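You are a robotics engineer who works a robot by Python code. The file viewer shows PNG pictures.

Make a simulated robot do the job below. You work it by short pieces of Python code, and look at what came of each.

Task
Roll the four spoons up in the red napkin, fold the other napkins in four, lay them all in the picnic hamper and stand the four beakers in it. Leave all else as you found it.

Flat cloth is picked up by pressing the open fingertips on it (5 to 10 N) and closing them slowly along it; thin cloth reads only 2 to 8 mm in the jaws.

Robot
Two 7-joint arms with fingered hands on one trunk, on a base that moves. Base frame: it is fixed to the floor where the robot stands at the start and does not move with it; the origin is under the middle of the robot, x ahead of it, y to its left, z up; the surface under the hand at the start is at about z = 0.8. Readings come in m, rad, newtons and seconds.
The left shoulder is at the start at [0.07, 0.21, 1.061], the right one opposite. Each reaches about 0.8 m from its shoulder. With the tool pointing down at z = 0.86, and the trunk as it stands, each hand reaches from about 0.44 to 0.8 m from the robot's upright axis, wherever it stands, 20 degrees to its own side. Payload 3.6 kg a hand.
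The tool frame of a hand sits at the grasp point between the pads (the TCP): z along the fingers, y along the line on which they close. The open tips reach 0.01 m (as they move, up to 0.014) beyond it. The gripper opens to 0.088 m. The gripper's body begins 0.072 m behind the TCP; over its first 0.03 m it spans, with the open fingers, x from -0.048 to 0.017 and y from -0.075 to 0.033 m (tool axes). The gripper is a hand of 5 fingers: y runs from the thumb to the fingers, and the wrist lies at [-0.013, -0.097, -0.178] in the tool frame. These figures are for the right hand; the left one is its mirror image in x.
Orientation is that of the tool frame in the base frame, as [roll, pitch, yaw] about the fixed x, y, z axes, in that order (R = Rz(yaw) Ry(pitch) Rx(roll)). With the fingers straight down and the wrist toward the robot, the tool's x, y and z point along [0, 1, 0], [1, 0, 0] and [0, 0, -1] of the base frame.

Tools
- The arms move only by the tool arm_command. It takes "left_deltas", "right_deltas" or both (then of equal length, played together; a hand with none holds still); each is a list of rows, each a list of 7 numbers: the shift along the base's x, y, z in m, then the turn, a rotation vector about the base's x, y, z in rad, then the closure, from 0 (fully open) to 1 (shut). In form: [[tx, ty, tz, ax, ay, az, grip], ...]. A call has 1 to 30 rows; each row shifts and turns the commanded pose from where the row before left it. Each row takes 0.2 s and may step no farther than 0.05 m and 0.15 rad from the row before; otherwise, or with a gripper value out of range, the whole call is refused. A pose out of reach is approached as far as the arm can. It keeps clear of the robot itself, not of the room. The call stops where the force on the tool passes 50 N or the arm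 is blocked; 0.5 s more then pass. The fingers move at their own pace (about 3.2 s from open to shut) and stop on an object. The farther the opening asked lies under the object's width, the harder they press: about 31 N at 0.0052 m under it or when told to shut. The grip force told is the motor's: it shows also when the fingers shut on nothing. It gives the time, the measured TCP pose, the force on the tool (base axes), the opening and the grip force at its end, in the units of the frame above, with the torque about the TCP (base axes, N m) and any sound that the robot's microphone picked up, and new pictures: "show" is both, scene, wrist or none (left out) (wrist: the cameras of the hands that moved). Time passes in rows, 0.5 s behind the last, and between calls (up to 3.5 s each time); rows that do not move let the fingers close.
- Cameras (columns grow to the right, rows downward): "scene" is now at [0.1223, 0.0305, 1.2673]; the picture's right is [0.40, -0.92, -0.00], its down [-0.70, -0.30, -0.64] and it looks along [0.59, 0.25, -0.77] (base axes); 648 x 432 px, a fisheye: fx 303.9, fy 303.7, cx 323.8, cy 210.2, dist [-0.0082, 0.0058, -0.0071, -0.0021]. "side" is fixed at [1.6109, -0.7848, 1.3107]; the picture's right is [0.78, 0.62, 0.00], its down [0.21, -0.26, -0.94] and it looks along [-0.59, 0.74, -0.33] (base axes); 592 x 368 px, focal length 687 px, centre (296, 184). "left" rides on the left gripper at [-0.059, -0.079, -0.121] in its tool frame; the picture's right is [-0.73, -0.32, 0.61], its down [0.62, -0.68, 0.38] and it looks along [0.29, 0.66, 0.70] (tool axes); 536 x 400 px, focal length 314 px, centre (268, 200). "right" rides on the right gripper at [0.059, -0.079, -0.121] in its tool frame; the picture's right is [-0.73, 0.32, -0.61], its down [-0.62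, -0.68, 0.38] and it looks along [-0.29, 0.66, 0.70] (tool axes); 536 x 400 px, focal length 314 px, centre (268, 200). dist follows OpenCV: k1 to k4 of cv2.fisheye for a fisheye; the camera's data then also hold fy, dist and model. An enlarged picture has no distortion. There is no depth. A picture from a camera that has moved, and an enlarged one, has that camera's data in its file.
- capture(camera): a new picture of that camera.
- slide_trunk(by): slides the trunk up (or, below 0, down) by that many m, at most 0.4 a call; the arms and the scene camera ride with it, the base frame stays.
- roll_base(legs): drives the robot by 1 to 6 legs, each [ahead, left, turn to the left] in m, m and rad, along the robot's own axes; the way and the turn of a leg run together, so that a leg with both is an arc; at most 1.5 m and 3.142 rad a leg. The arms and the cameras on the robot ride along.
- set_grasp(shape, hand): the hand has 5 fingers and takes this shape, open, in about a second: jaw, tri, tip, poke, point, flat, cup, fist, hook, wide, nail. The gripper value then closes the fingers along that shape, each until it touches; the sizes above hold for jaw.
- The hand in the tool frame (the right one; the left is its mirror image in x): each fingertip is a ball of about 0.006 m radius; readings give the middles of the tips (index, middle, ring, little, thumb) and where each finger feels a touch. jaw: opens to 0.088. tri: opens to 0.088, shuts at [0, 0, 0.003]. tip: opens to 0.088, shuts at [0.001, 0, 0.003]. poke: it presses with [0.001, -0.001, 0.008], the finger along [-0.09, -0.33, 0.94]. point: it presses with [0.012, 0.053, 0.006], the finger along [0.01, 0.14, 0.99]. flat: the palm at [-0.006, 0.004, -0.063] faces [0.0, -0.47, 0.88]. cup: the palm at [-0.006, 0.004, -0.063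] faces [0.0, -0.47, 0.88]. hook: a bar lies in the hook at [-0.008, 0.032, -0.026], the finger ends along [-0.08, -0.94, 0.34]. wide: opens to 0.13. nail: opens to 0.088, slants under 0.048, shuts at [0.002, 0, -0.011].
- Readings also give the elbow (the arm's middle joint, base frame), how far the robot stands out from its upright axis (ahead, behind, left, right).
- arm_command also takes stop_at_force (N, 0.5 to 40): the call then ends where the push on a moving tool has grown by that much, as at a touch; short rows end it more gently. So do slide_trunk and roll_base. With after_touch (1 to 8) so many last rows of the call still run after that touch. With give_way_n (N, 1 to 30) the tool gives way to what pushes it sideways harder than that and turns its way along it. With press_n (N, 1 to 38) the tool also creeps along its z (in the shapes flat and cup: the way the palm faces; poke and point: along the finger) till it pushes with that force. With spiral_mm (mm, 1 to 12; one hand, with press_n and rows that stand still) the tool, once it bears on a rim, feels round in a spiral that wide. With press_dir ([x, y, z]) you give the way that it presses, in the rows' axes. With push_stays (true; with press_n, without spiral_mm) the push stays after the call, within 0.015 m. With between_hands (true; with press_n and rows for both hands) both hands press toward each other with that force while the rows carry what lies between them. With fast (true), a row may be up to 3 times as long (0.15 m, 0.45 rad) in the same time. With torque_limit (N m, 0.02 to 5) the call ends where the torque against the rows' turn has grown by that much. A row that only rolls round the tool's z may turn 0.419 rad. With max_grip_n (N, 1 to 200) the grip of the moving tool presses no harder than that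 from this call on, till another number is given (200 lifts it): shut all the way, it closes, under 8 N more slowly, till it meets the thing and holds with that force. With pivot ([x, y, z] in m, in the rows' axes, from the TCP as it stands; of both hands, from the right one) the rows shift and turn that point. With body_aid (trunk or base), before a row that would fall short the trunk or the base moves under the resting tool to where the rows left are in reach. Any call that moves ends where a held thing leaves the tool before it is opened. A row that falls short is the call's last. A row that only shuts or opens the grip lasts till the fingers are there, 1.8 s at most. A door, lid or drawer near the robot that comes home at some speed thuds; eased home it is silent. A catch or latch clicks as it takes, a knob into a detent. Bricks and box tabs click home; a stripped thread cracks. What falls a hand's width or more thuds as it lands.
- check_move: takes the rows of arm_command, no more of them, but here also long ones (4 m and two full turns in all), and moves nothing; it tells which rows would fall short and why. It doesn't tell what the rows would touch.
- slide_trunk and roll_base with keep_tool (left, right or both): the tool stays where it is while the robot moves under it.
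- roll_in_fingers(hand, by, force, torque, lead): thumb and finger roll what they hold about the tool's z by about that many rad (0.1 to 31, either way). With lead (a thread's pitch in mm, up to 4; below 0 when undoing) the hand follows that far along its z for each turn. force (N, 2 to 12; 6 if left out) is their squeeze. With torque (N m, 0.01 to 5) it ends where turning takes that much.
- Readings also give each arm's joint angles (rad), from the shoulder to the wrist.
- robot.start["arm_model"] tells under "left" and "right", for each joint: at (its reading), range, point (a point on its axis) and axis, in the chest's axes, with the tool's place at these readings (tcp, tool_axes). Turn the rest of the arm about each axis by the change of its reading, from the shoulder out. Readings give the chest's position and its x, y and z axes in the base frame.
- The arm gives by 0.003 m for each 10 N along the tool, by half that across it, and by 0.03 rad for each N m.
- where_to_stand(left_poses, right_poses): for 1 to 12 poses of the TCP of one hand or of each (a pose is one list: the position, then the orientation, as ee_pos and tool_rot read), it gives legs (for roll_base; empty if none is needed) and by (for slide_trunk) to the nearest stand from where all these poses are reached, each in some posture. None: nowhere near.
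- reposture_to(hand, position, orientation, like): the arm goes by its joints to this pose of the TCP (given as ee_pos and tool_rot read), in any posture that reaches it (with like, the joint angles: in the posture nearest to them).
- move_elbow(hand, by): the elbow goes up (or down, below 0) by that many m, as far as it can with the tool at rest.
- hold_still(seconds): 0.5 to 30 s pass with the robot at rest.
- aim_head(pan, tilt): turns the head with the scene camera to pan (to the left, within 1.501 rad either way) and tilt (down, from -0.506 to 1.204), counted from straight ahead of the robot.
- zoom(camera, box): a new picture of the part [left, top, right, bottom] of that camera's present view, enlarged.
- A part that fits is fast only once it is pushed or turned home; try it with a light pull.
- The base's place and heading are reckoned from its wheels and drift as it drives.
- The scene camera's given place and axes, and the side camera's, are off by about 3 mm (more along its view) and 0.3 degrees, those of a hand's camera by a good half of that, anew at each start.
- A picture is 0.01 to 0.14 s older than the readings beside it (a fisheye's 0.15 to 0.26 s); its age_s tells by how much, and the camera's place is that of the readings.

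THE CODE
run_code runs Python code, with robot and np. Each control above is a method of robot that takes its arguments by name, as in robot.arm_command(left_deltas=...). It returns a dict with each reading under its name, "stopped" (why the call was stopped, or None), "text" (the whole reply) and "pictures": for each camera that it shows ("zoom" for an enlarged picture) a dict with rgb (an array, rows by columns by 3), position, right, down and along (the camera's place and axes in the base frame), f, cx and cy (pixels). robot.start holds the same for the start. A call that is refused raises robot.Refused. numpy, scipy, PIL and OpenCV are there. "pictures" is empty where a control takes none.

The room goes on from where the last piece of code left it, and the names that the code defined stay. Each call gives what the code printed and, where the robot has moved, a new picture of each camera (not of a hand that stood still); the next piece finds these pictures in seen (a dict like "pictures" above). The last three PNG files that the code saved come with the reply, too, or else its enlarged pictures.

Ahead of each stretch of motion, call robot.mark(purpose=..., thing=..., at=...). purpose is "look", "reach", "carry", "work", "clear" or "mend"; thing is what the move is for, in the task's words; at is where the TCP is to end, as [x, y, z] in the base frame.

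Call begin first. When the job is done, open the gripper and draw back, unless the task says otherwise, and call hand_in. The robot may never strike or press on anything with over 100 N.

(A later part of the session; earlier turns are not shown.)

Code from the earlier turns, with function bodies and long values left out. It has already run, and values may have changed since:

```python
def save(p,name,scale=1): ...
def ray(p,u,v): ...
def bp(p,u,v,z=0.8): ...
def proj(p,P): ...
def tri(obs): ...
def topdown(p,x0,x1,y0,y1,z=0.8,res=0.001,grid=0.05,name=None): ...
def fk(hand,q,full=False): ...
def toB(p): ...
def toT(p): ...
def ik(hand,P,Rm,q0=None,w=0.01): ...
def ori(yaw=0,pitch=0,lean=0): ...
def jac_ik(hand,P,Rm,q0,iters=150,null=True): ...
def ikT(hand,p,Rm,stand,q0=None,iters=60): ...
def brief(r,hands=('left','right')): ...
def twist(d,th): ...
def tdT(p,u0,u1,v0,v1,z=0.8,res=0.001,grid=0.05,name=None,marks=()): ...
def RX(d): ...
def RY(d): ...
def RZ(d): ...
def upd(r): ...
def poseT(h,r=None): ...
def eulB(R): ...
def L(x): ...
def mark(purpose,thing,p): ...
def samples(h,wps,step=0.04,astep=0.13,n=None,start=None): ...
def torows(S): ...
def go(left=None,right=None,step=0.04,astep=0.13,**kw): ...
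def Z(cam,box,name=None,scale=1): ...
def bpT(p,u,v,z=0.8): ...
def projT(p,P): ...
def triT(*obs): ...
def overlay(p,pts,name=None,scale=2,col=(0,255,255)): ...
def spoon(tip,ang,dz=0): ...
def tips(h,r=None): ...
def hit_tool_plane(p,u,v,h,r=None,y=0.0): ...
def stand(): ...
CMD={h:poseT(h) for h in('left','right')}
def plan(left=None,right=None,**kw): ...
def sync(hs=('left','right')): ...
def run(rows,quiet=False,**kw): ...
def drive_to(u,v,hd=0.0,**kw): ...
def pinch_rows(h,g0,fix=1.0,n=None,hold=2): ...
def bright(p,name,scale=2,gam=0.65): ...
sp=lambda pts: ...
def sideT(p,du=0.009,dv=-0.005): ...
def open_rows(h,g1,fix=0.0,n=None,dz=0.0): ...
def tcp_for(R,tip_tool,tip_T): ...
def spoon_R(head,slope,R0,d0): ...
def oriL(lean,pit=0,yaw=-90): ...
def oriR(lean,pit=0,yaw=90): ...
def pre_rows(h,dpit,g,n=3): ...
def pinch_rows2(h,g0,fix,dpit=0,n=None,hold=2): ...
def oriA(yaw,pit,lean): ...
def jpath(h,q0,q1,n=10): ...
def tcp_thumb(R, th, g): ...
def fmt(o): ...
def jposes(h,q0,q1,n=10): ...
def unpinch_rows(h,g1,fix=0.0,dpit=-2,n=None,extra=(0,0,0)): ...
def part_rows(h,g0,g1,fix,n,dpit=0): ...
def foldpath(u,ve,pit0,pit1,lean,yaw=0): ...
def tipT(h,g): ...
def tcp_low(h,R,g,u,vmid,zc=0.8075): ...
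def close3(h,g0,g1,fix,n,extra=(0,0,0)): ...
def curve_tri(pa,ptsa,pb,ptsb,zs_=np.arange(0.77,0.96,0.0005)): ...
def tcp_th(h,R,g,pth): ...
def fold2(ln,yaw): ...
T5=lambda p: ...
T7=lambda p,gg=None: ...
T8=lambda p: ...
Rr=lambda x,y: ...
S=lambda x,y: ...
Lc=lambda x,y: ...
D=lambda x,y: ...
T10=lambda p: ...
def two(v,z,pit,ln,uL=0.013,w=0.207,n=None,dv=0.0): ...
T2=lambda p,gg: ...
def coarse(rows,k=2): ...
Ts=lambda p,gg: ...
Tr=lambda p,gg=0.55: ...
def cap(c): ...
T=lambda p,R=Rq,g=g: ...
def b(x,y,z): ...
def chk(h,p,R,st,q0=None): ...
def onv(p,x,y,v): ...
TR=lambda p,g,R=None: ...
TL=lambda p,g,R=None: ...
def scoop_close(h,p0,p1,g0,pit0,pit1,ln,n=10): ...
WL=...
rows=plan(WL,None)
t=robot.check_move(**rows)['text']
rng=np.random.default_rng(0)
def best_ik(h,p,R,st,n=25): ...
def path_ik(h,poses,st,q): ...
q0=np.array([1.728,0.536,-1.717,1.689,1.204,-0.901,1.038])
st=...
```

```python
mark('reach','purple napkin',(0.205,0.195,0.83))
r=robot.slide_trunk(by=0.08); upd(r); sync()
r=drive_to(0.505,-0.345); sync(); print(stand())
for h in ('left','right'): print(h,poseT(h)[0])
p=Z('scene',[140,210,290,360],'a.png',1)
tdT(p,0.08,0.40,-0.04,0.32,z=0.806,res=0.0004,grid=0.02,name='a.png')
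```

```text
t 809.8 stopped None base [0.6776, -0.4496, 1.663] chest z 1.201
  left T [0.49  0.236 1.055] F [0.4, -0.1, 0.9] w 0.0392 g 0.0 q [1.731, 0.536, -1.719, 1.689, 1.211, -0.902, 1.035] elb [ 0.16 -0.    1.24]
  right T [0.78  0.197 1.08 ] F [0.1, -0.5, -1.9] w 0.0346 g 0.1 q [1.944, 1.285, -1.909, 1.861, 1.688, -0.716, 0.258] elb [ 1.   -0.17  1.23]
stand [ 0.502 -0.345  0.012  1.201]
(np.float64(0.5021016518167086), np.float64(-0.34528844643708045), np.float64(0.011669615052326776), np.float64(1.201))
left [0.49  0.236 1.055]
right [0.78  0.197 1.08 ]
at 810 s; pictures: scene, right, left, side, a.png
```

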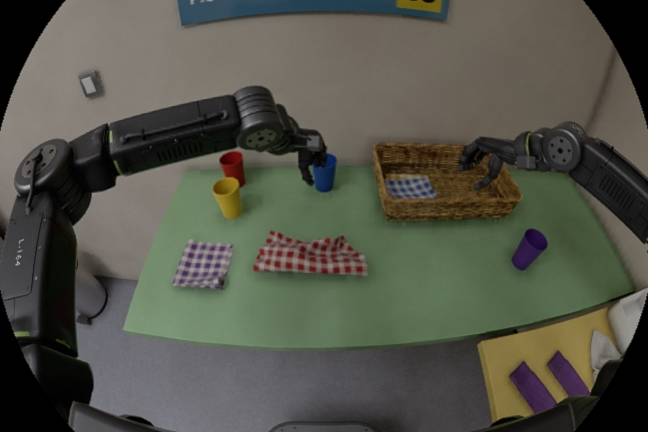

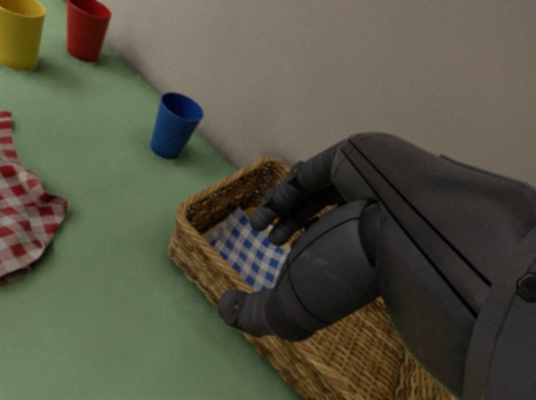

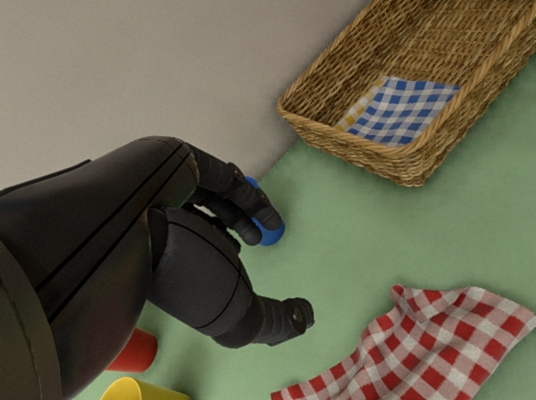

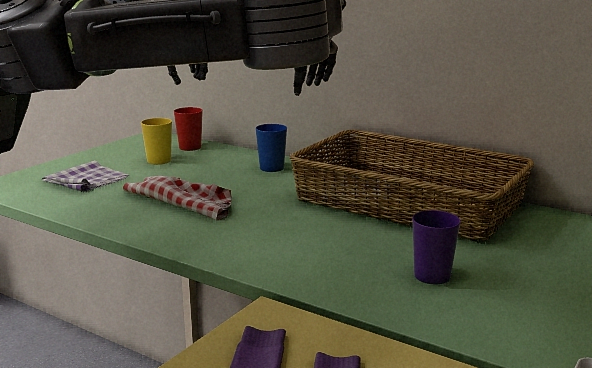

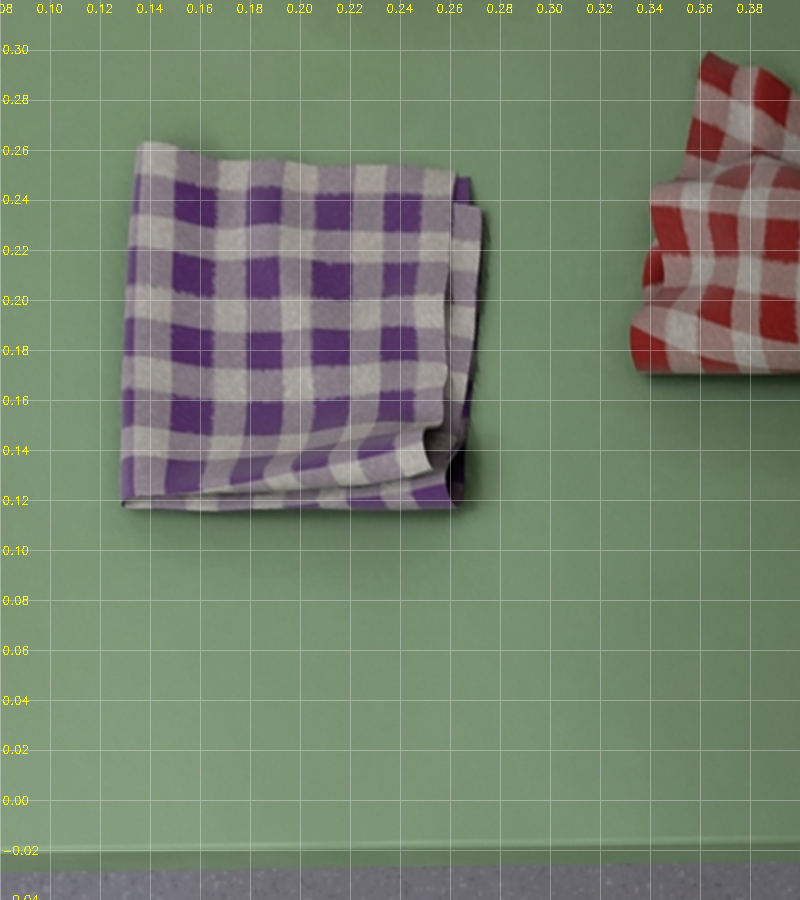

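```python
WL=[((0.33,0.21,0.94),oriA(-22,2,-5),0.45,5),((0.198,0.192,0.845),oriA(-25,0.4,0),0.4,5),((0.198,0.192,0.8145),oriA(-25,0.4,0),0.4,3)]
WL2=[((0.198,0.192,0.812),oriA(-25,0.4,0),0.4,3),((0.215,0.12,0.812),oriA(-25,0.4,0),0.4,5),((0.24,0.04,0.812),oriA(-24.5,0.4,0),0.4,6)]
rows=plan(WL+WL2,None);t=robot.check_move(**rows)['text'];print(t[:300])
if t.startswith('every'):
    mark('reach','purple napkin',(0.198,0.192,0.812))
    r=go(left=WL); f0=np.array(r['left_contact_force']); m0=np.array(r['left_moment'])
    r=go(left=WL2[:1],press_n=float(f0[2])+3.5); sync()
    print(np.array(r['left_contact_force'])-f0,np.array(r['left_moment'])-m0); print(tips('left'))
```

```text
every row is in reach
left fingertips at the last pose, as now bent (base frame): [[0.394, -0.067, 0.809], [0.381, -0.063, 0.809], [0.368, -0.057, 0.812], [0.356, -0.052, 0.822], [0.372, -0.115, 0.81]]
t 813.7 stopped None base [0.6776, -0.4496, 1.663] chest z 1.2006
  left T [0.197 0.192 0.815] F [0.7, -1.0, 1.1] w 0.051 g 0.0 q [1.386, 1.059, -1.998, 1.587, 1.185, -0.353, 0.37] elb [ 0.04 -0.11  1.16]
  > left joints allow a turn about the tool's z of: [0.0, 0.0]
t 814.7 stopped None base [0.6776, -0.4496, 1.663] chest z 1.2006
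  left T [0.198 0.192 0.812] F [0.8, -0.6, 1.8] w 0.051 g 0.2 q [1.377, 1.054, -1.995, 1.58, 1.176, -0.347, 0.377] elb [ 0.04 -0.11  1.16]
  > left joints allow a turn about the tool's z of: [0.0, 0.0]
[0.1 0.4 0.7] [-0.06  0.04 -0.02]
[[0.216 0.219 0.809]
 [0.203 0.225 0.809]
 [0.19  0.23  0.812]
 [0.18  0.239 0.822]
 [0.183 0.162 0.81 ]]
at 815 s; pictures: scene, left, side
```

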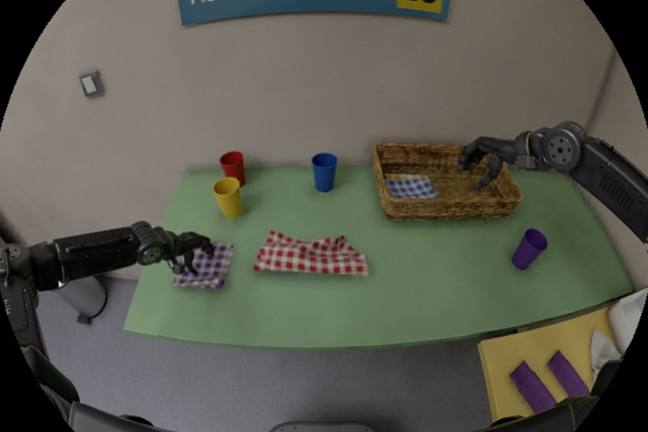

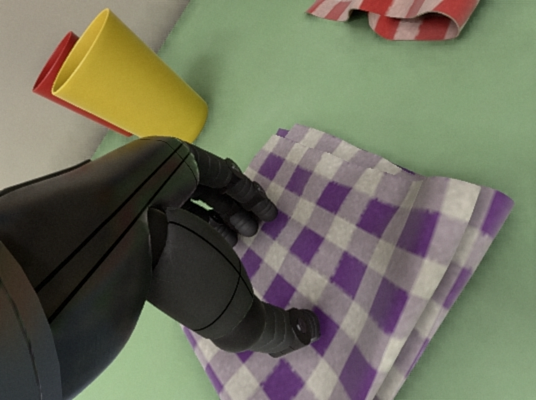

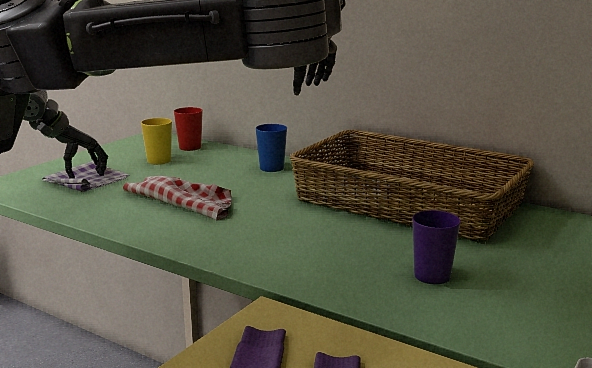

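```python
z=CMD['left'][0][2]-0.0005
R_=oriA(-25,0.6,0)
WL2=[((0.198,0.192,z),R_,0.4,2),((0.213,0.12,z),R_,0.4,5),((0.238,0.042,z),oriA(-24.5,0.6,0),0.4,6)]
mark('carry','purple napkin',(0.238,0.042,0.812))
r=go(left=WL2,press_n=4.5); sync()
p=Z('scene',[150,250,290,390],'a.png',1)
tdT(p,0.1,0.40,-0.08,0.2,z=0.803,res=0.0004,grid=0.02,name='a.png')
pd=Z('side',[0,150,140,260],'b.png',2)
```

```text
t 818.0 stopped None base [0.6776, -0.4496, 1.663] chest z 1.2005
  left T [0.238 0.042 0.811] F [-0.1, 0.4, 4.3] w 0.0308 g 0.6 q [1.009, 1.36, -1.765, 2.161, 0.356, -0.553, 1.005] elb [-0.   -0.2   1.15]
  > left joints allow a turn about the tool's z of: [0.175, -0.873]
at 818 s; pictures: scene, left, side, a.png, b.png
```

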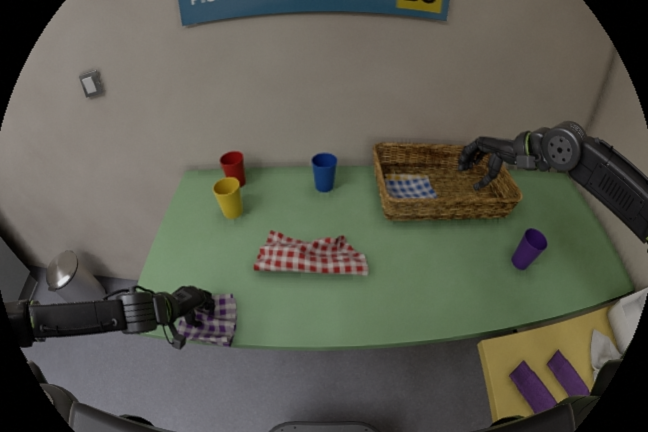

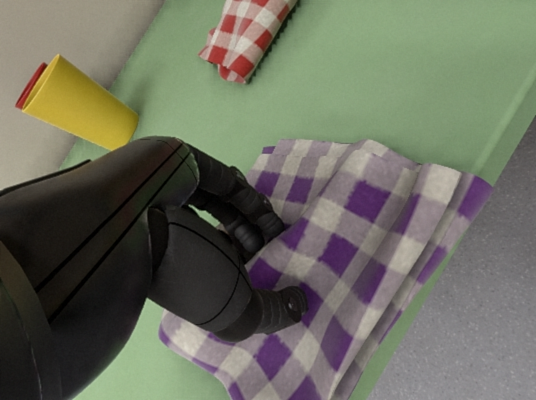

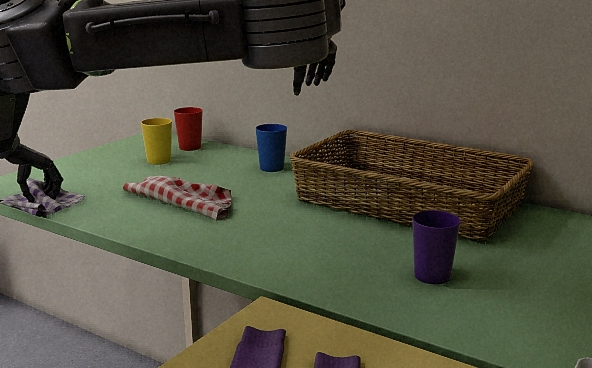

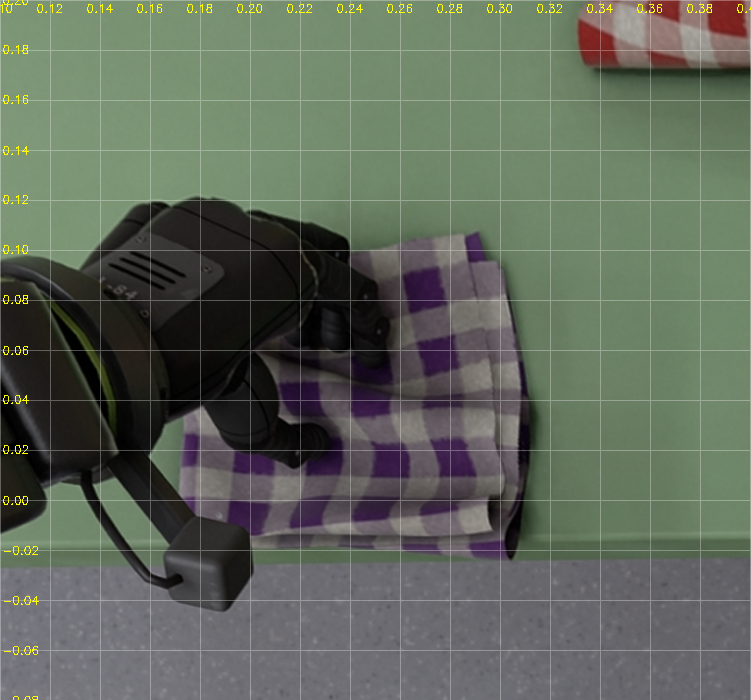

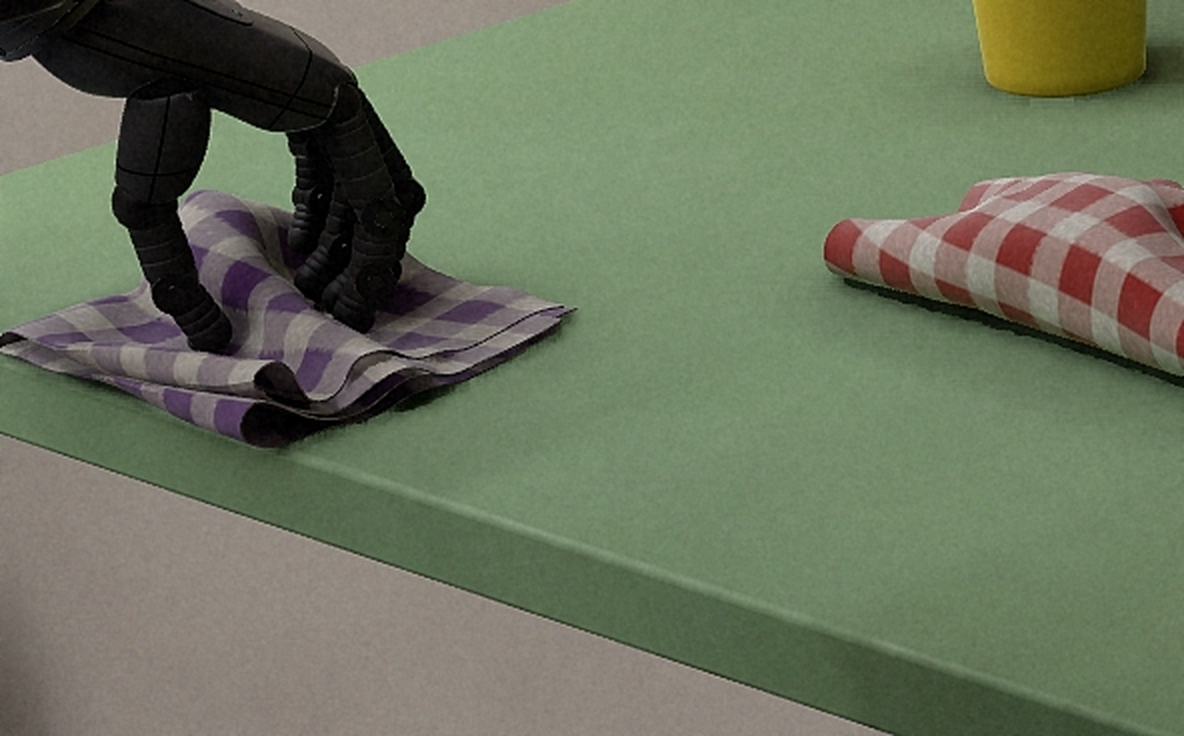

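```python
z=CMD['left'][0][2]
mark('carry','purple napkin',(0.238,0.036,0.812))
r=go(left=[((0.238,0.036,z+0.0008),None,0.36,3),(None,None,0.36,2)])
p=Z('scene',[150,250,290,390],'a.png',1)
tdT(p,0.1,0.40,-0.08,0.2,z=0.803,res=0.0004,grid=0.02,name='a.png')
pd=Z('side',[0,150,140,260],'b.png',2)
```

```text
t 820.0 stopped None base [0.6776, -0.4496, 1.663] chest z 1.2006
  left T [0.239 0.035 0.811] F [1.1, -0.1, 4.0] w 0.0386 g 2.0 q [0.997, 1.368, -1.765, 2.178, 0.337, -0.56, 1.019] elb [-0.   -0.21  1.15]
  > left joints allow a turn about the tool's z of: [0.175, -0.873]
at 820 s; pictures: scene, left, side, a.png, b.png
```

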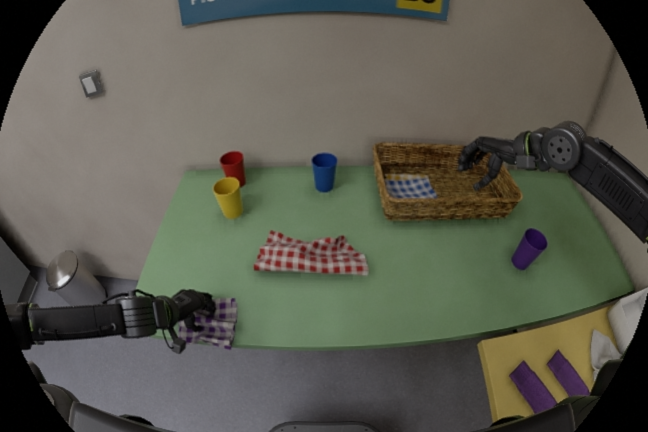

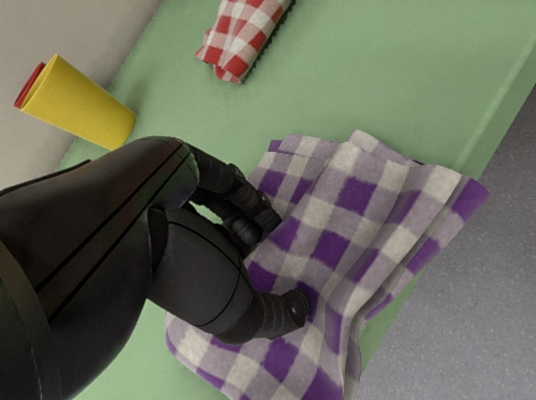

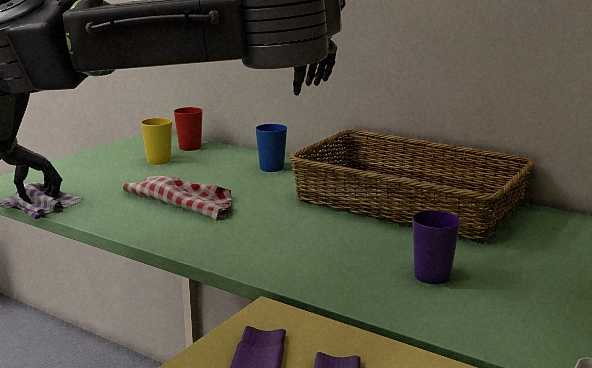

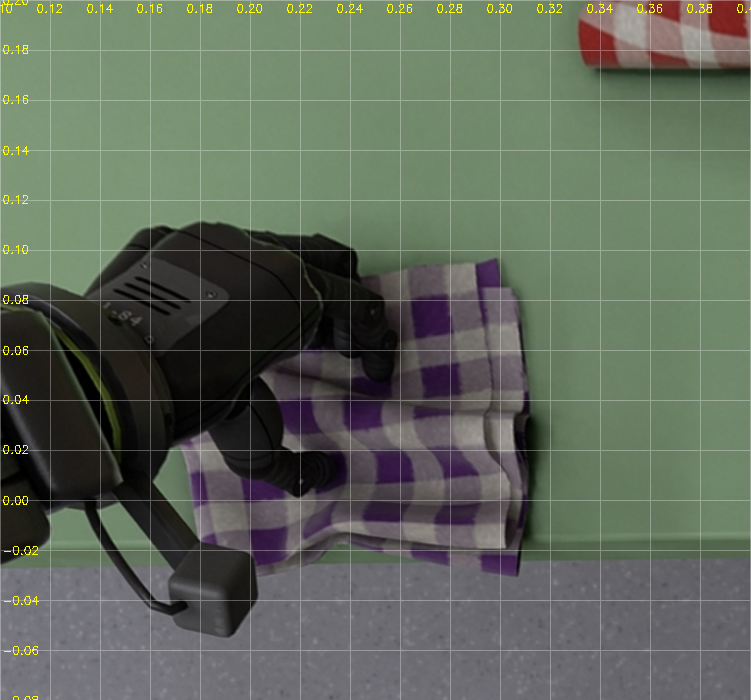

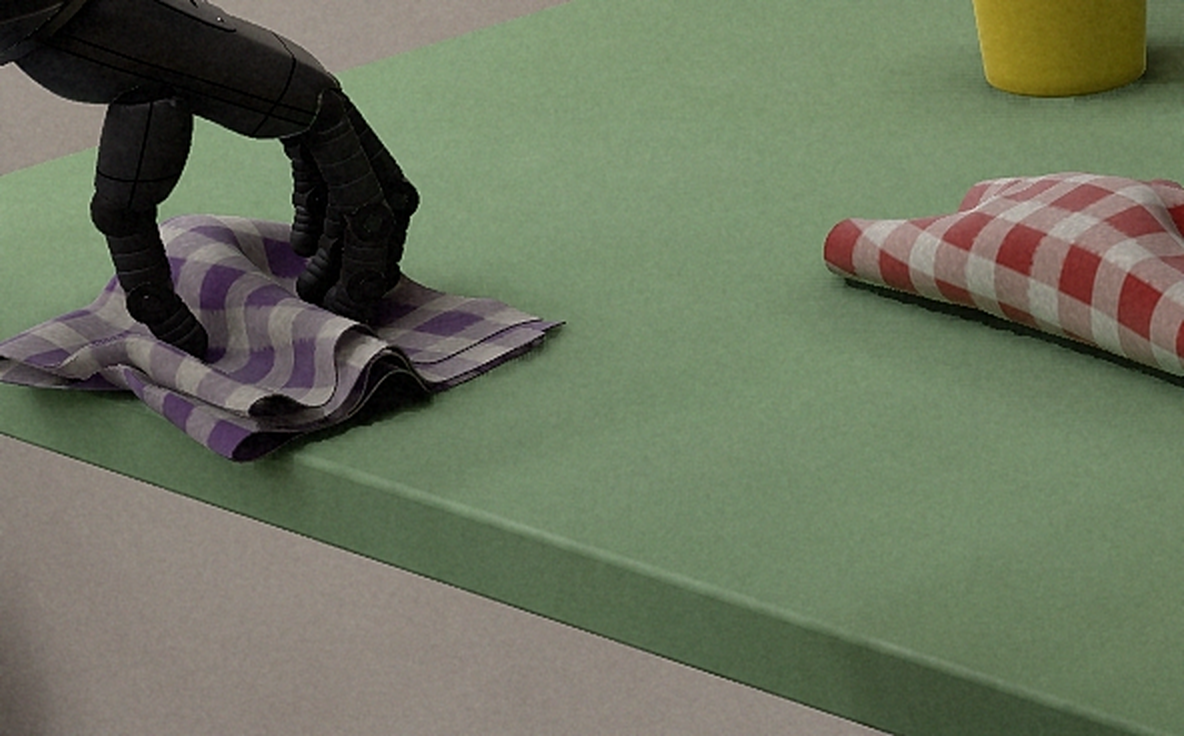

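```python
RsL=oriA(0,42,-14); uL=0.243
PL1=tcp_th('left',RsL,0.3,np.array([uL,-0.068,0.825]))
WL=[((0.239,0.036,0.82),None,0.36,3),((0.239,0.032,0.85),oriA(-20,8,-4),0.3,2),((0.241,-0.008,0.86),oriA(-9,28,-10),0.3,3),(PL1,RsL,0.3,3)]
rows=plan(WL,None);t=robot.check_move(**rows)['text'];print(t[:300])
if t.startswith('every'):
    mark('reach','purple napkin',tuple(PL1))
    r=go(left=WL)
    p=Z('scene',[150,250,290,390],'a.png',1)
    tdT(p,0.1,0.40,-0.08,0.2,z=0.803,res=0.0004,grid=0.02,name='a.png')
    pd=Z('side',[0,150,140,260],'b.png',2)
    bright(cap('left'),'c.png',2,0.7)
```

```text
every row is in reach
left fingertips at the last pose, as now bent (base frame): [[0.395, -0.152, 0.863], [0.381, -0.149, 0.862], [0.367, -0.155, 0.858], [0.353, -0.16, 0.865], [0.393, -0.187, 0.832]]
t 823.0 stopped None base [0.6776, -0.4496, 1.663] chest z 1.2006
  left T [ 0.242 -0.043  0.85 ] F [3.0, 1.0, 1.4] w 0.064 g 0.0 q [0.473, 1.41, -1.897, 2.248, -1.426, -1.244, 2.48] elb [-0.01 -0.25  1.13]
  > left joints allow a turn about the tool's z of: [1.571, -1.396]
at 823 s; pictures: scene, left, side, a.png, b.png, c.png
```

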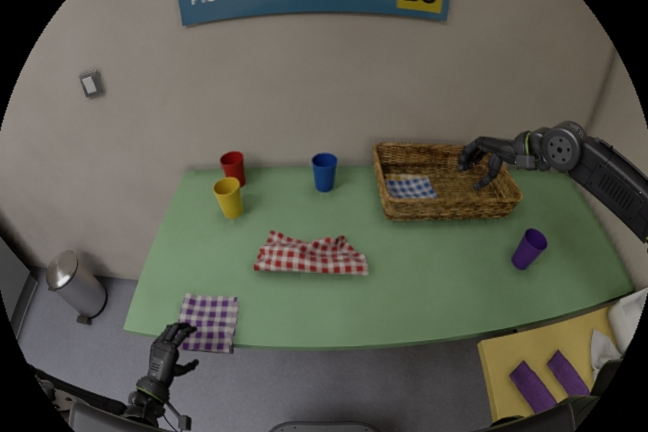

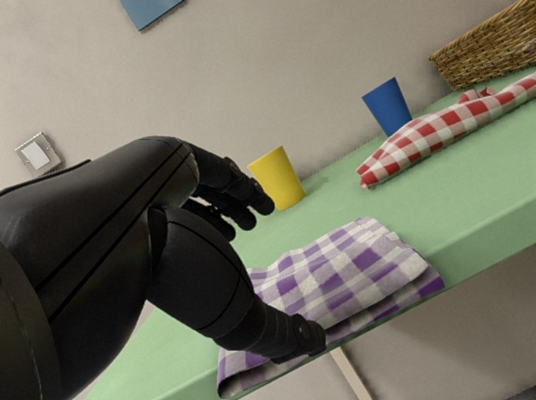

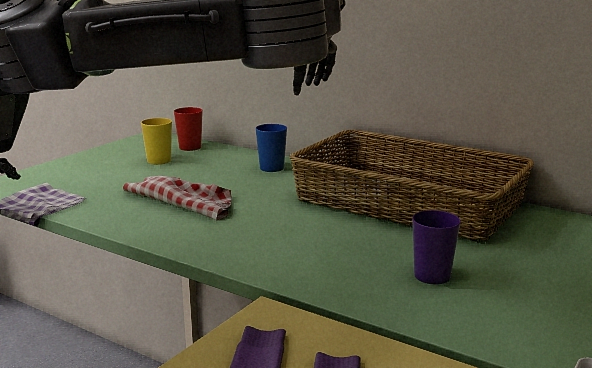

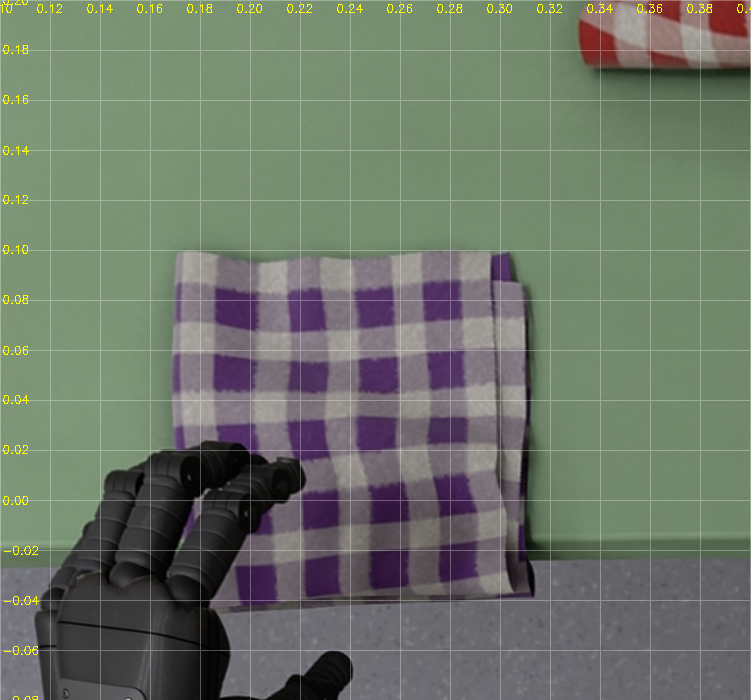

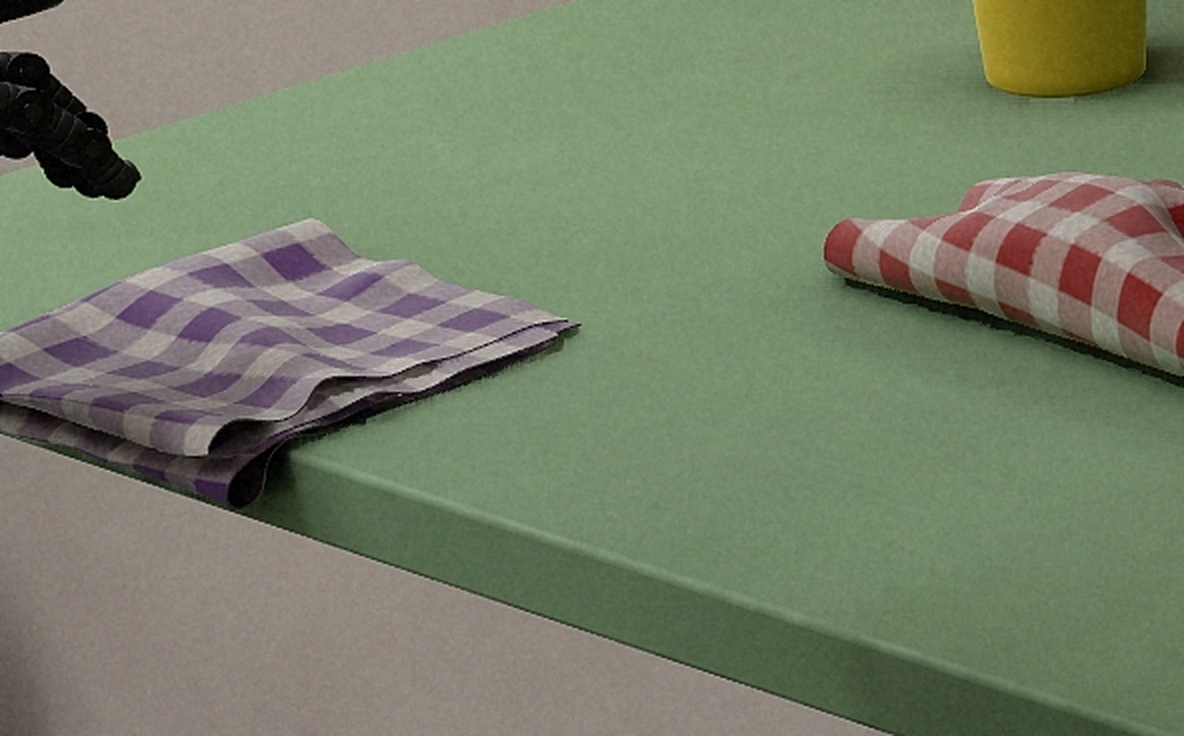

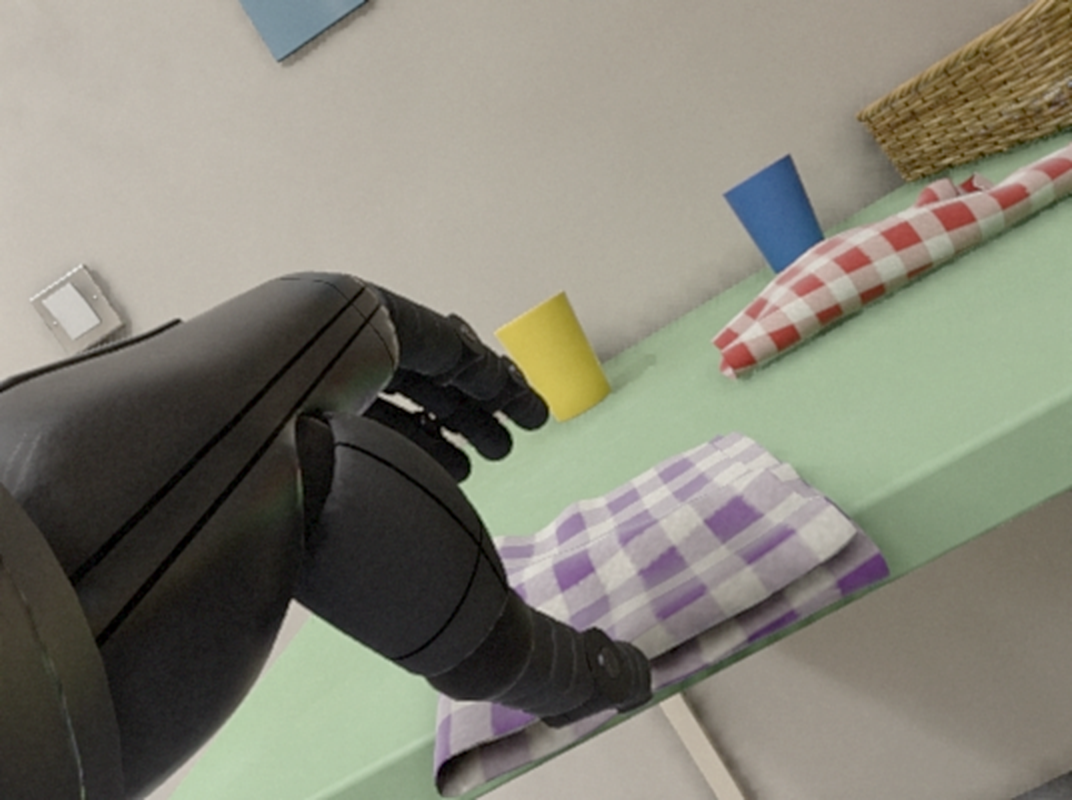

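```python
pl_=cap('left')
print([onv(pl_,x,y,-0.034) for x,y in ((443,287),(380,320),(300,362),(228,398))],'edge',onv(pl_,500,216,-0.016))
Rs2=oriA(0,48,-14)
TL=lambda p,g,R=None: tcp_th('left',Rs2 if R is None else R,g,np.array(p))
WL=[(TL((uL,-0.064,0.768),0.22),Rs2,0.22,4),(TL((uL,-0.0255,0.767),0.22),Rs2,0.22,3),(TL((uL,-0.0265,0.785),0.33),Rs2,0.33,3),(TL((uL,-0.028,0.804),0.45),Rs2,0.45,3)]
WLc=scoop_close('left',(uL,-0.028,0.804),(uL,-0.018,0.812),0.45,48,55,-14)
rows=plan(WL+WLc,None);t=robot.check_move(**rows)['text'];print(t[:300])
if t.startswith('every'):
    mark('reach','purple napkin',tuple(WL[-1][0]))
    r=go(left=WL); print(tips('left'))
    bright(cap('left'),'c.png',2,0.7)
    p=Z('scene',[150,250,290,390],'a.png',1)
    tdT(p,0.1,0.40,-0.08,0.2,z=0.81,res=0.0004,grid=0.02,name='a.png')
```

```text
[array([ 0.307, -0.034,  0.791]), array([ 0.27 , -0.034,  0.791]), array([ 0.222, -0.034,  0.791]), array([ 0.175, -0.034,  0.792])] edge [ 0.356 -0.016  0.8  ]
every row is in reach
left fingertips at the last pose, as now bent (base frame): [[0.392, -0.121, 0.846], [0.379, -0.12, 0.844], [0.364, -0.121, 0.843], [0.349, -0.128, 0.849], [0.391, -0.164, 0.784]]
t 826.3 stopped None base [0.6776, -0.4496, 1.663] chest z 1.2001
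  left T [ 0.243 -0.009  0.826] F [3.1, 1.1, 1.3] w 0.0483 g 0.0 q [0.298, 1.288, -1.651, 2.066, -1.491, -1.241, 2.538] elb [ 0.   -0.25  1.09]
  > left joints allow a turn about the tool's z of: [1.571, -2.094]
[[ 0.248  0.013  0.847]
 [ 0.235  0.015  0.844]
 [ 0.22   0.016  0.844]
 [ 0.205  0.012  0.85 ]
 [ 0.244 -0.027  0.802]]
at 826 s; pictures: scene, left, side, c.png, a.png
```

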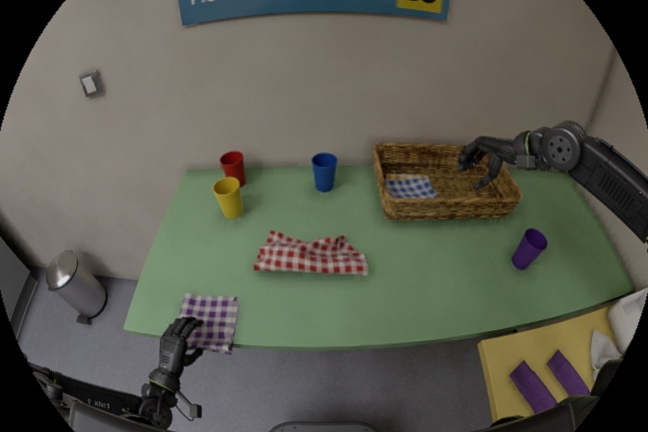

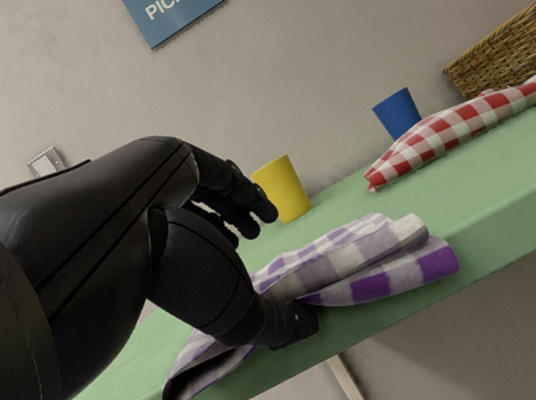

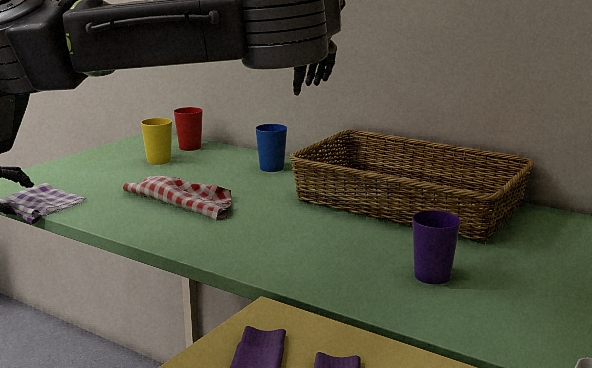

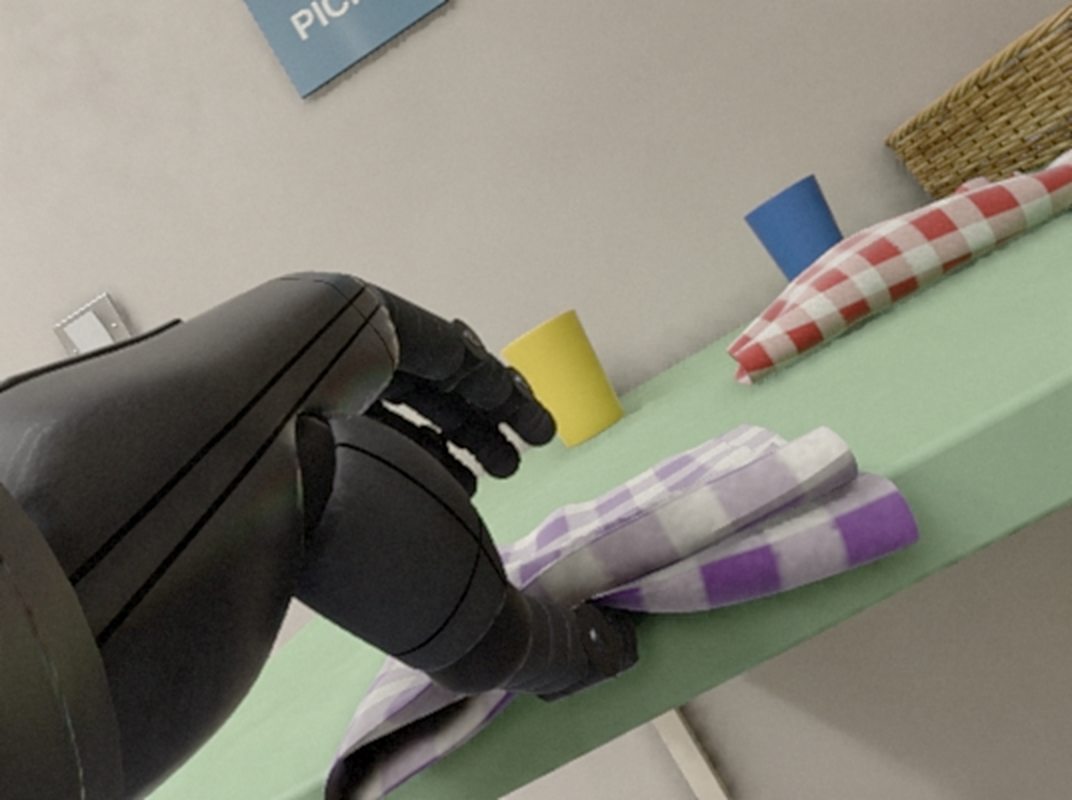

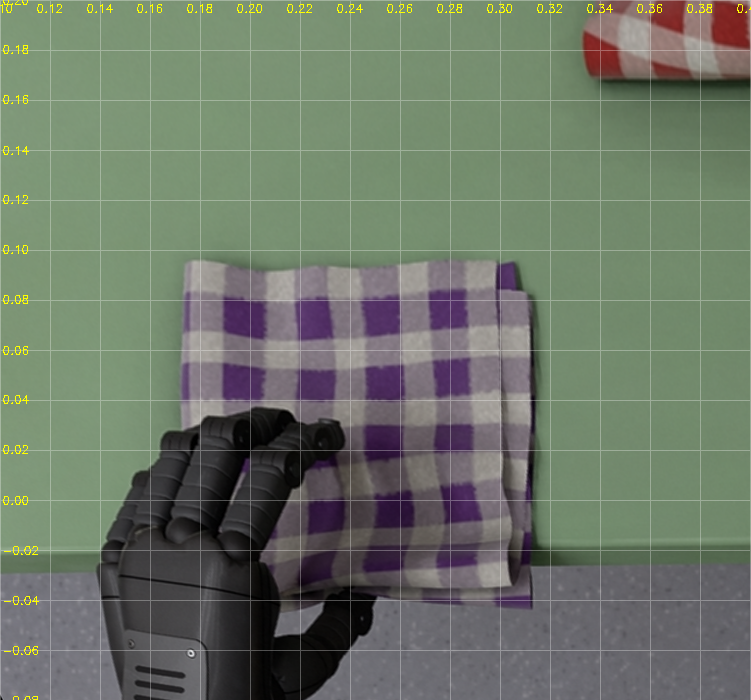

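```python
r=go(left=WLc,max_grip_n=9); print(tips('left'))
bright(cap('left'),'c.png',2,0.7)
WL=[((0.243,-0.005,0.855),oriA(0,45,-14),1,3),((0.25,0.035,0.905),oriA(0,28,-16),1,3)]
mark('carry','purple napkin',(0.25,0.035,0.905))
r=go(left=WL)
bright(cap('left'),'a.png',2,0.7)
pd=Z('side',[0,100,200,260],'b.png',2)
```

```text
t 829.0 stopped None base [0.6776, -0.4496, 1.663] chest z 1.2006
  left T [ 0.242 -0.017  0.818] F [3.9, 1.5, 1.2] w 0.0 g 4.0 q [0.031, 1.21, -1.393, 1.948, -1.665, -1.286, 2.587] elb [ 0.01 -0.27  1.07]
  > left joints allow a turn about the tool's z of: [1.745, -2.443]
[[ 0.249 -0.012  0.82 ]
 [ 0.235 -0.009  0.817]
 [ 0.22  -0.012  0.813]
 [ 0.206 -0.018  0.818]
 [ 0.243 -0.019  0.807]]
t 831.0 stopped None base [0.6776, -0.4496, 1.663] chest z 1.2006
  left T [0.25  0.034 0.904] F [1.9, 0.0, 0.4] w 0.0 g 9.1 q [0.262, 1.555, -1.182, 2.424, -0.749, -0.759, 2.206] elb [-0.02 -0.26  1.17]
  > left joints allow a turn about the tool's z of: [0.698, -0.349]
at 831 s; pictures: scene, left, side, c.png, a.png, b.png
```

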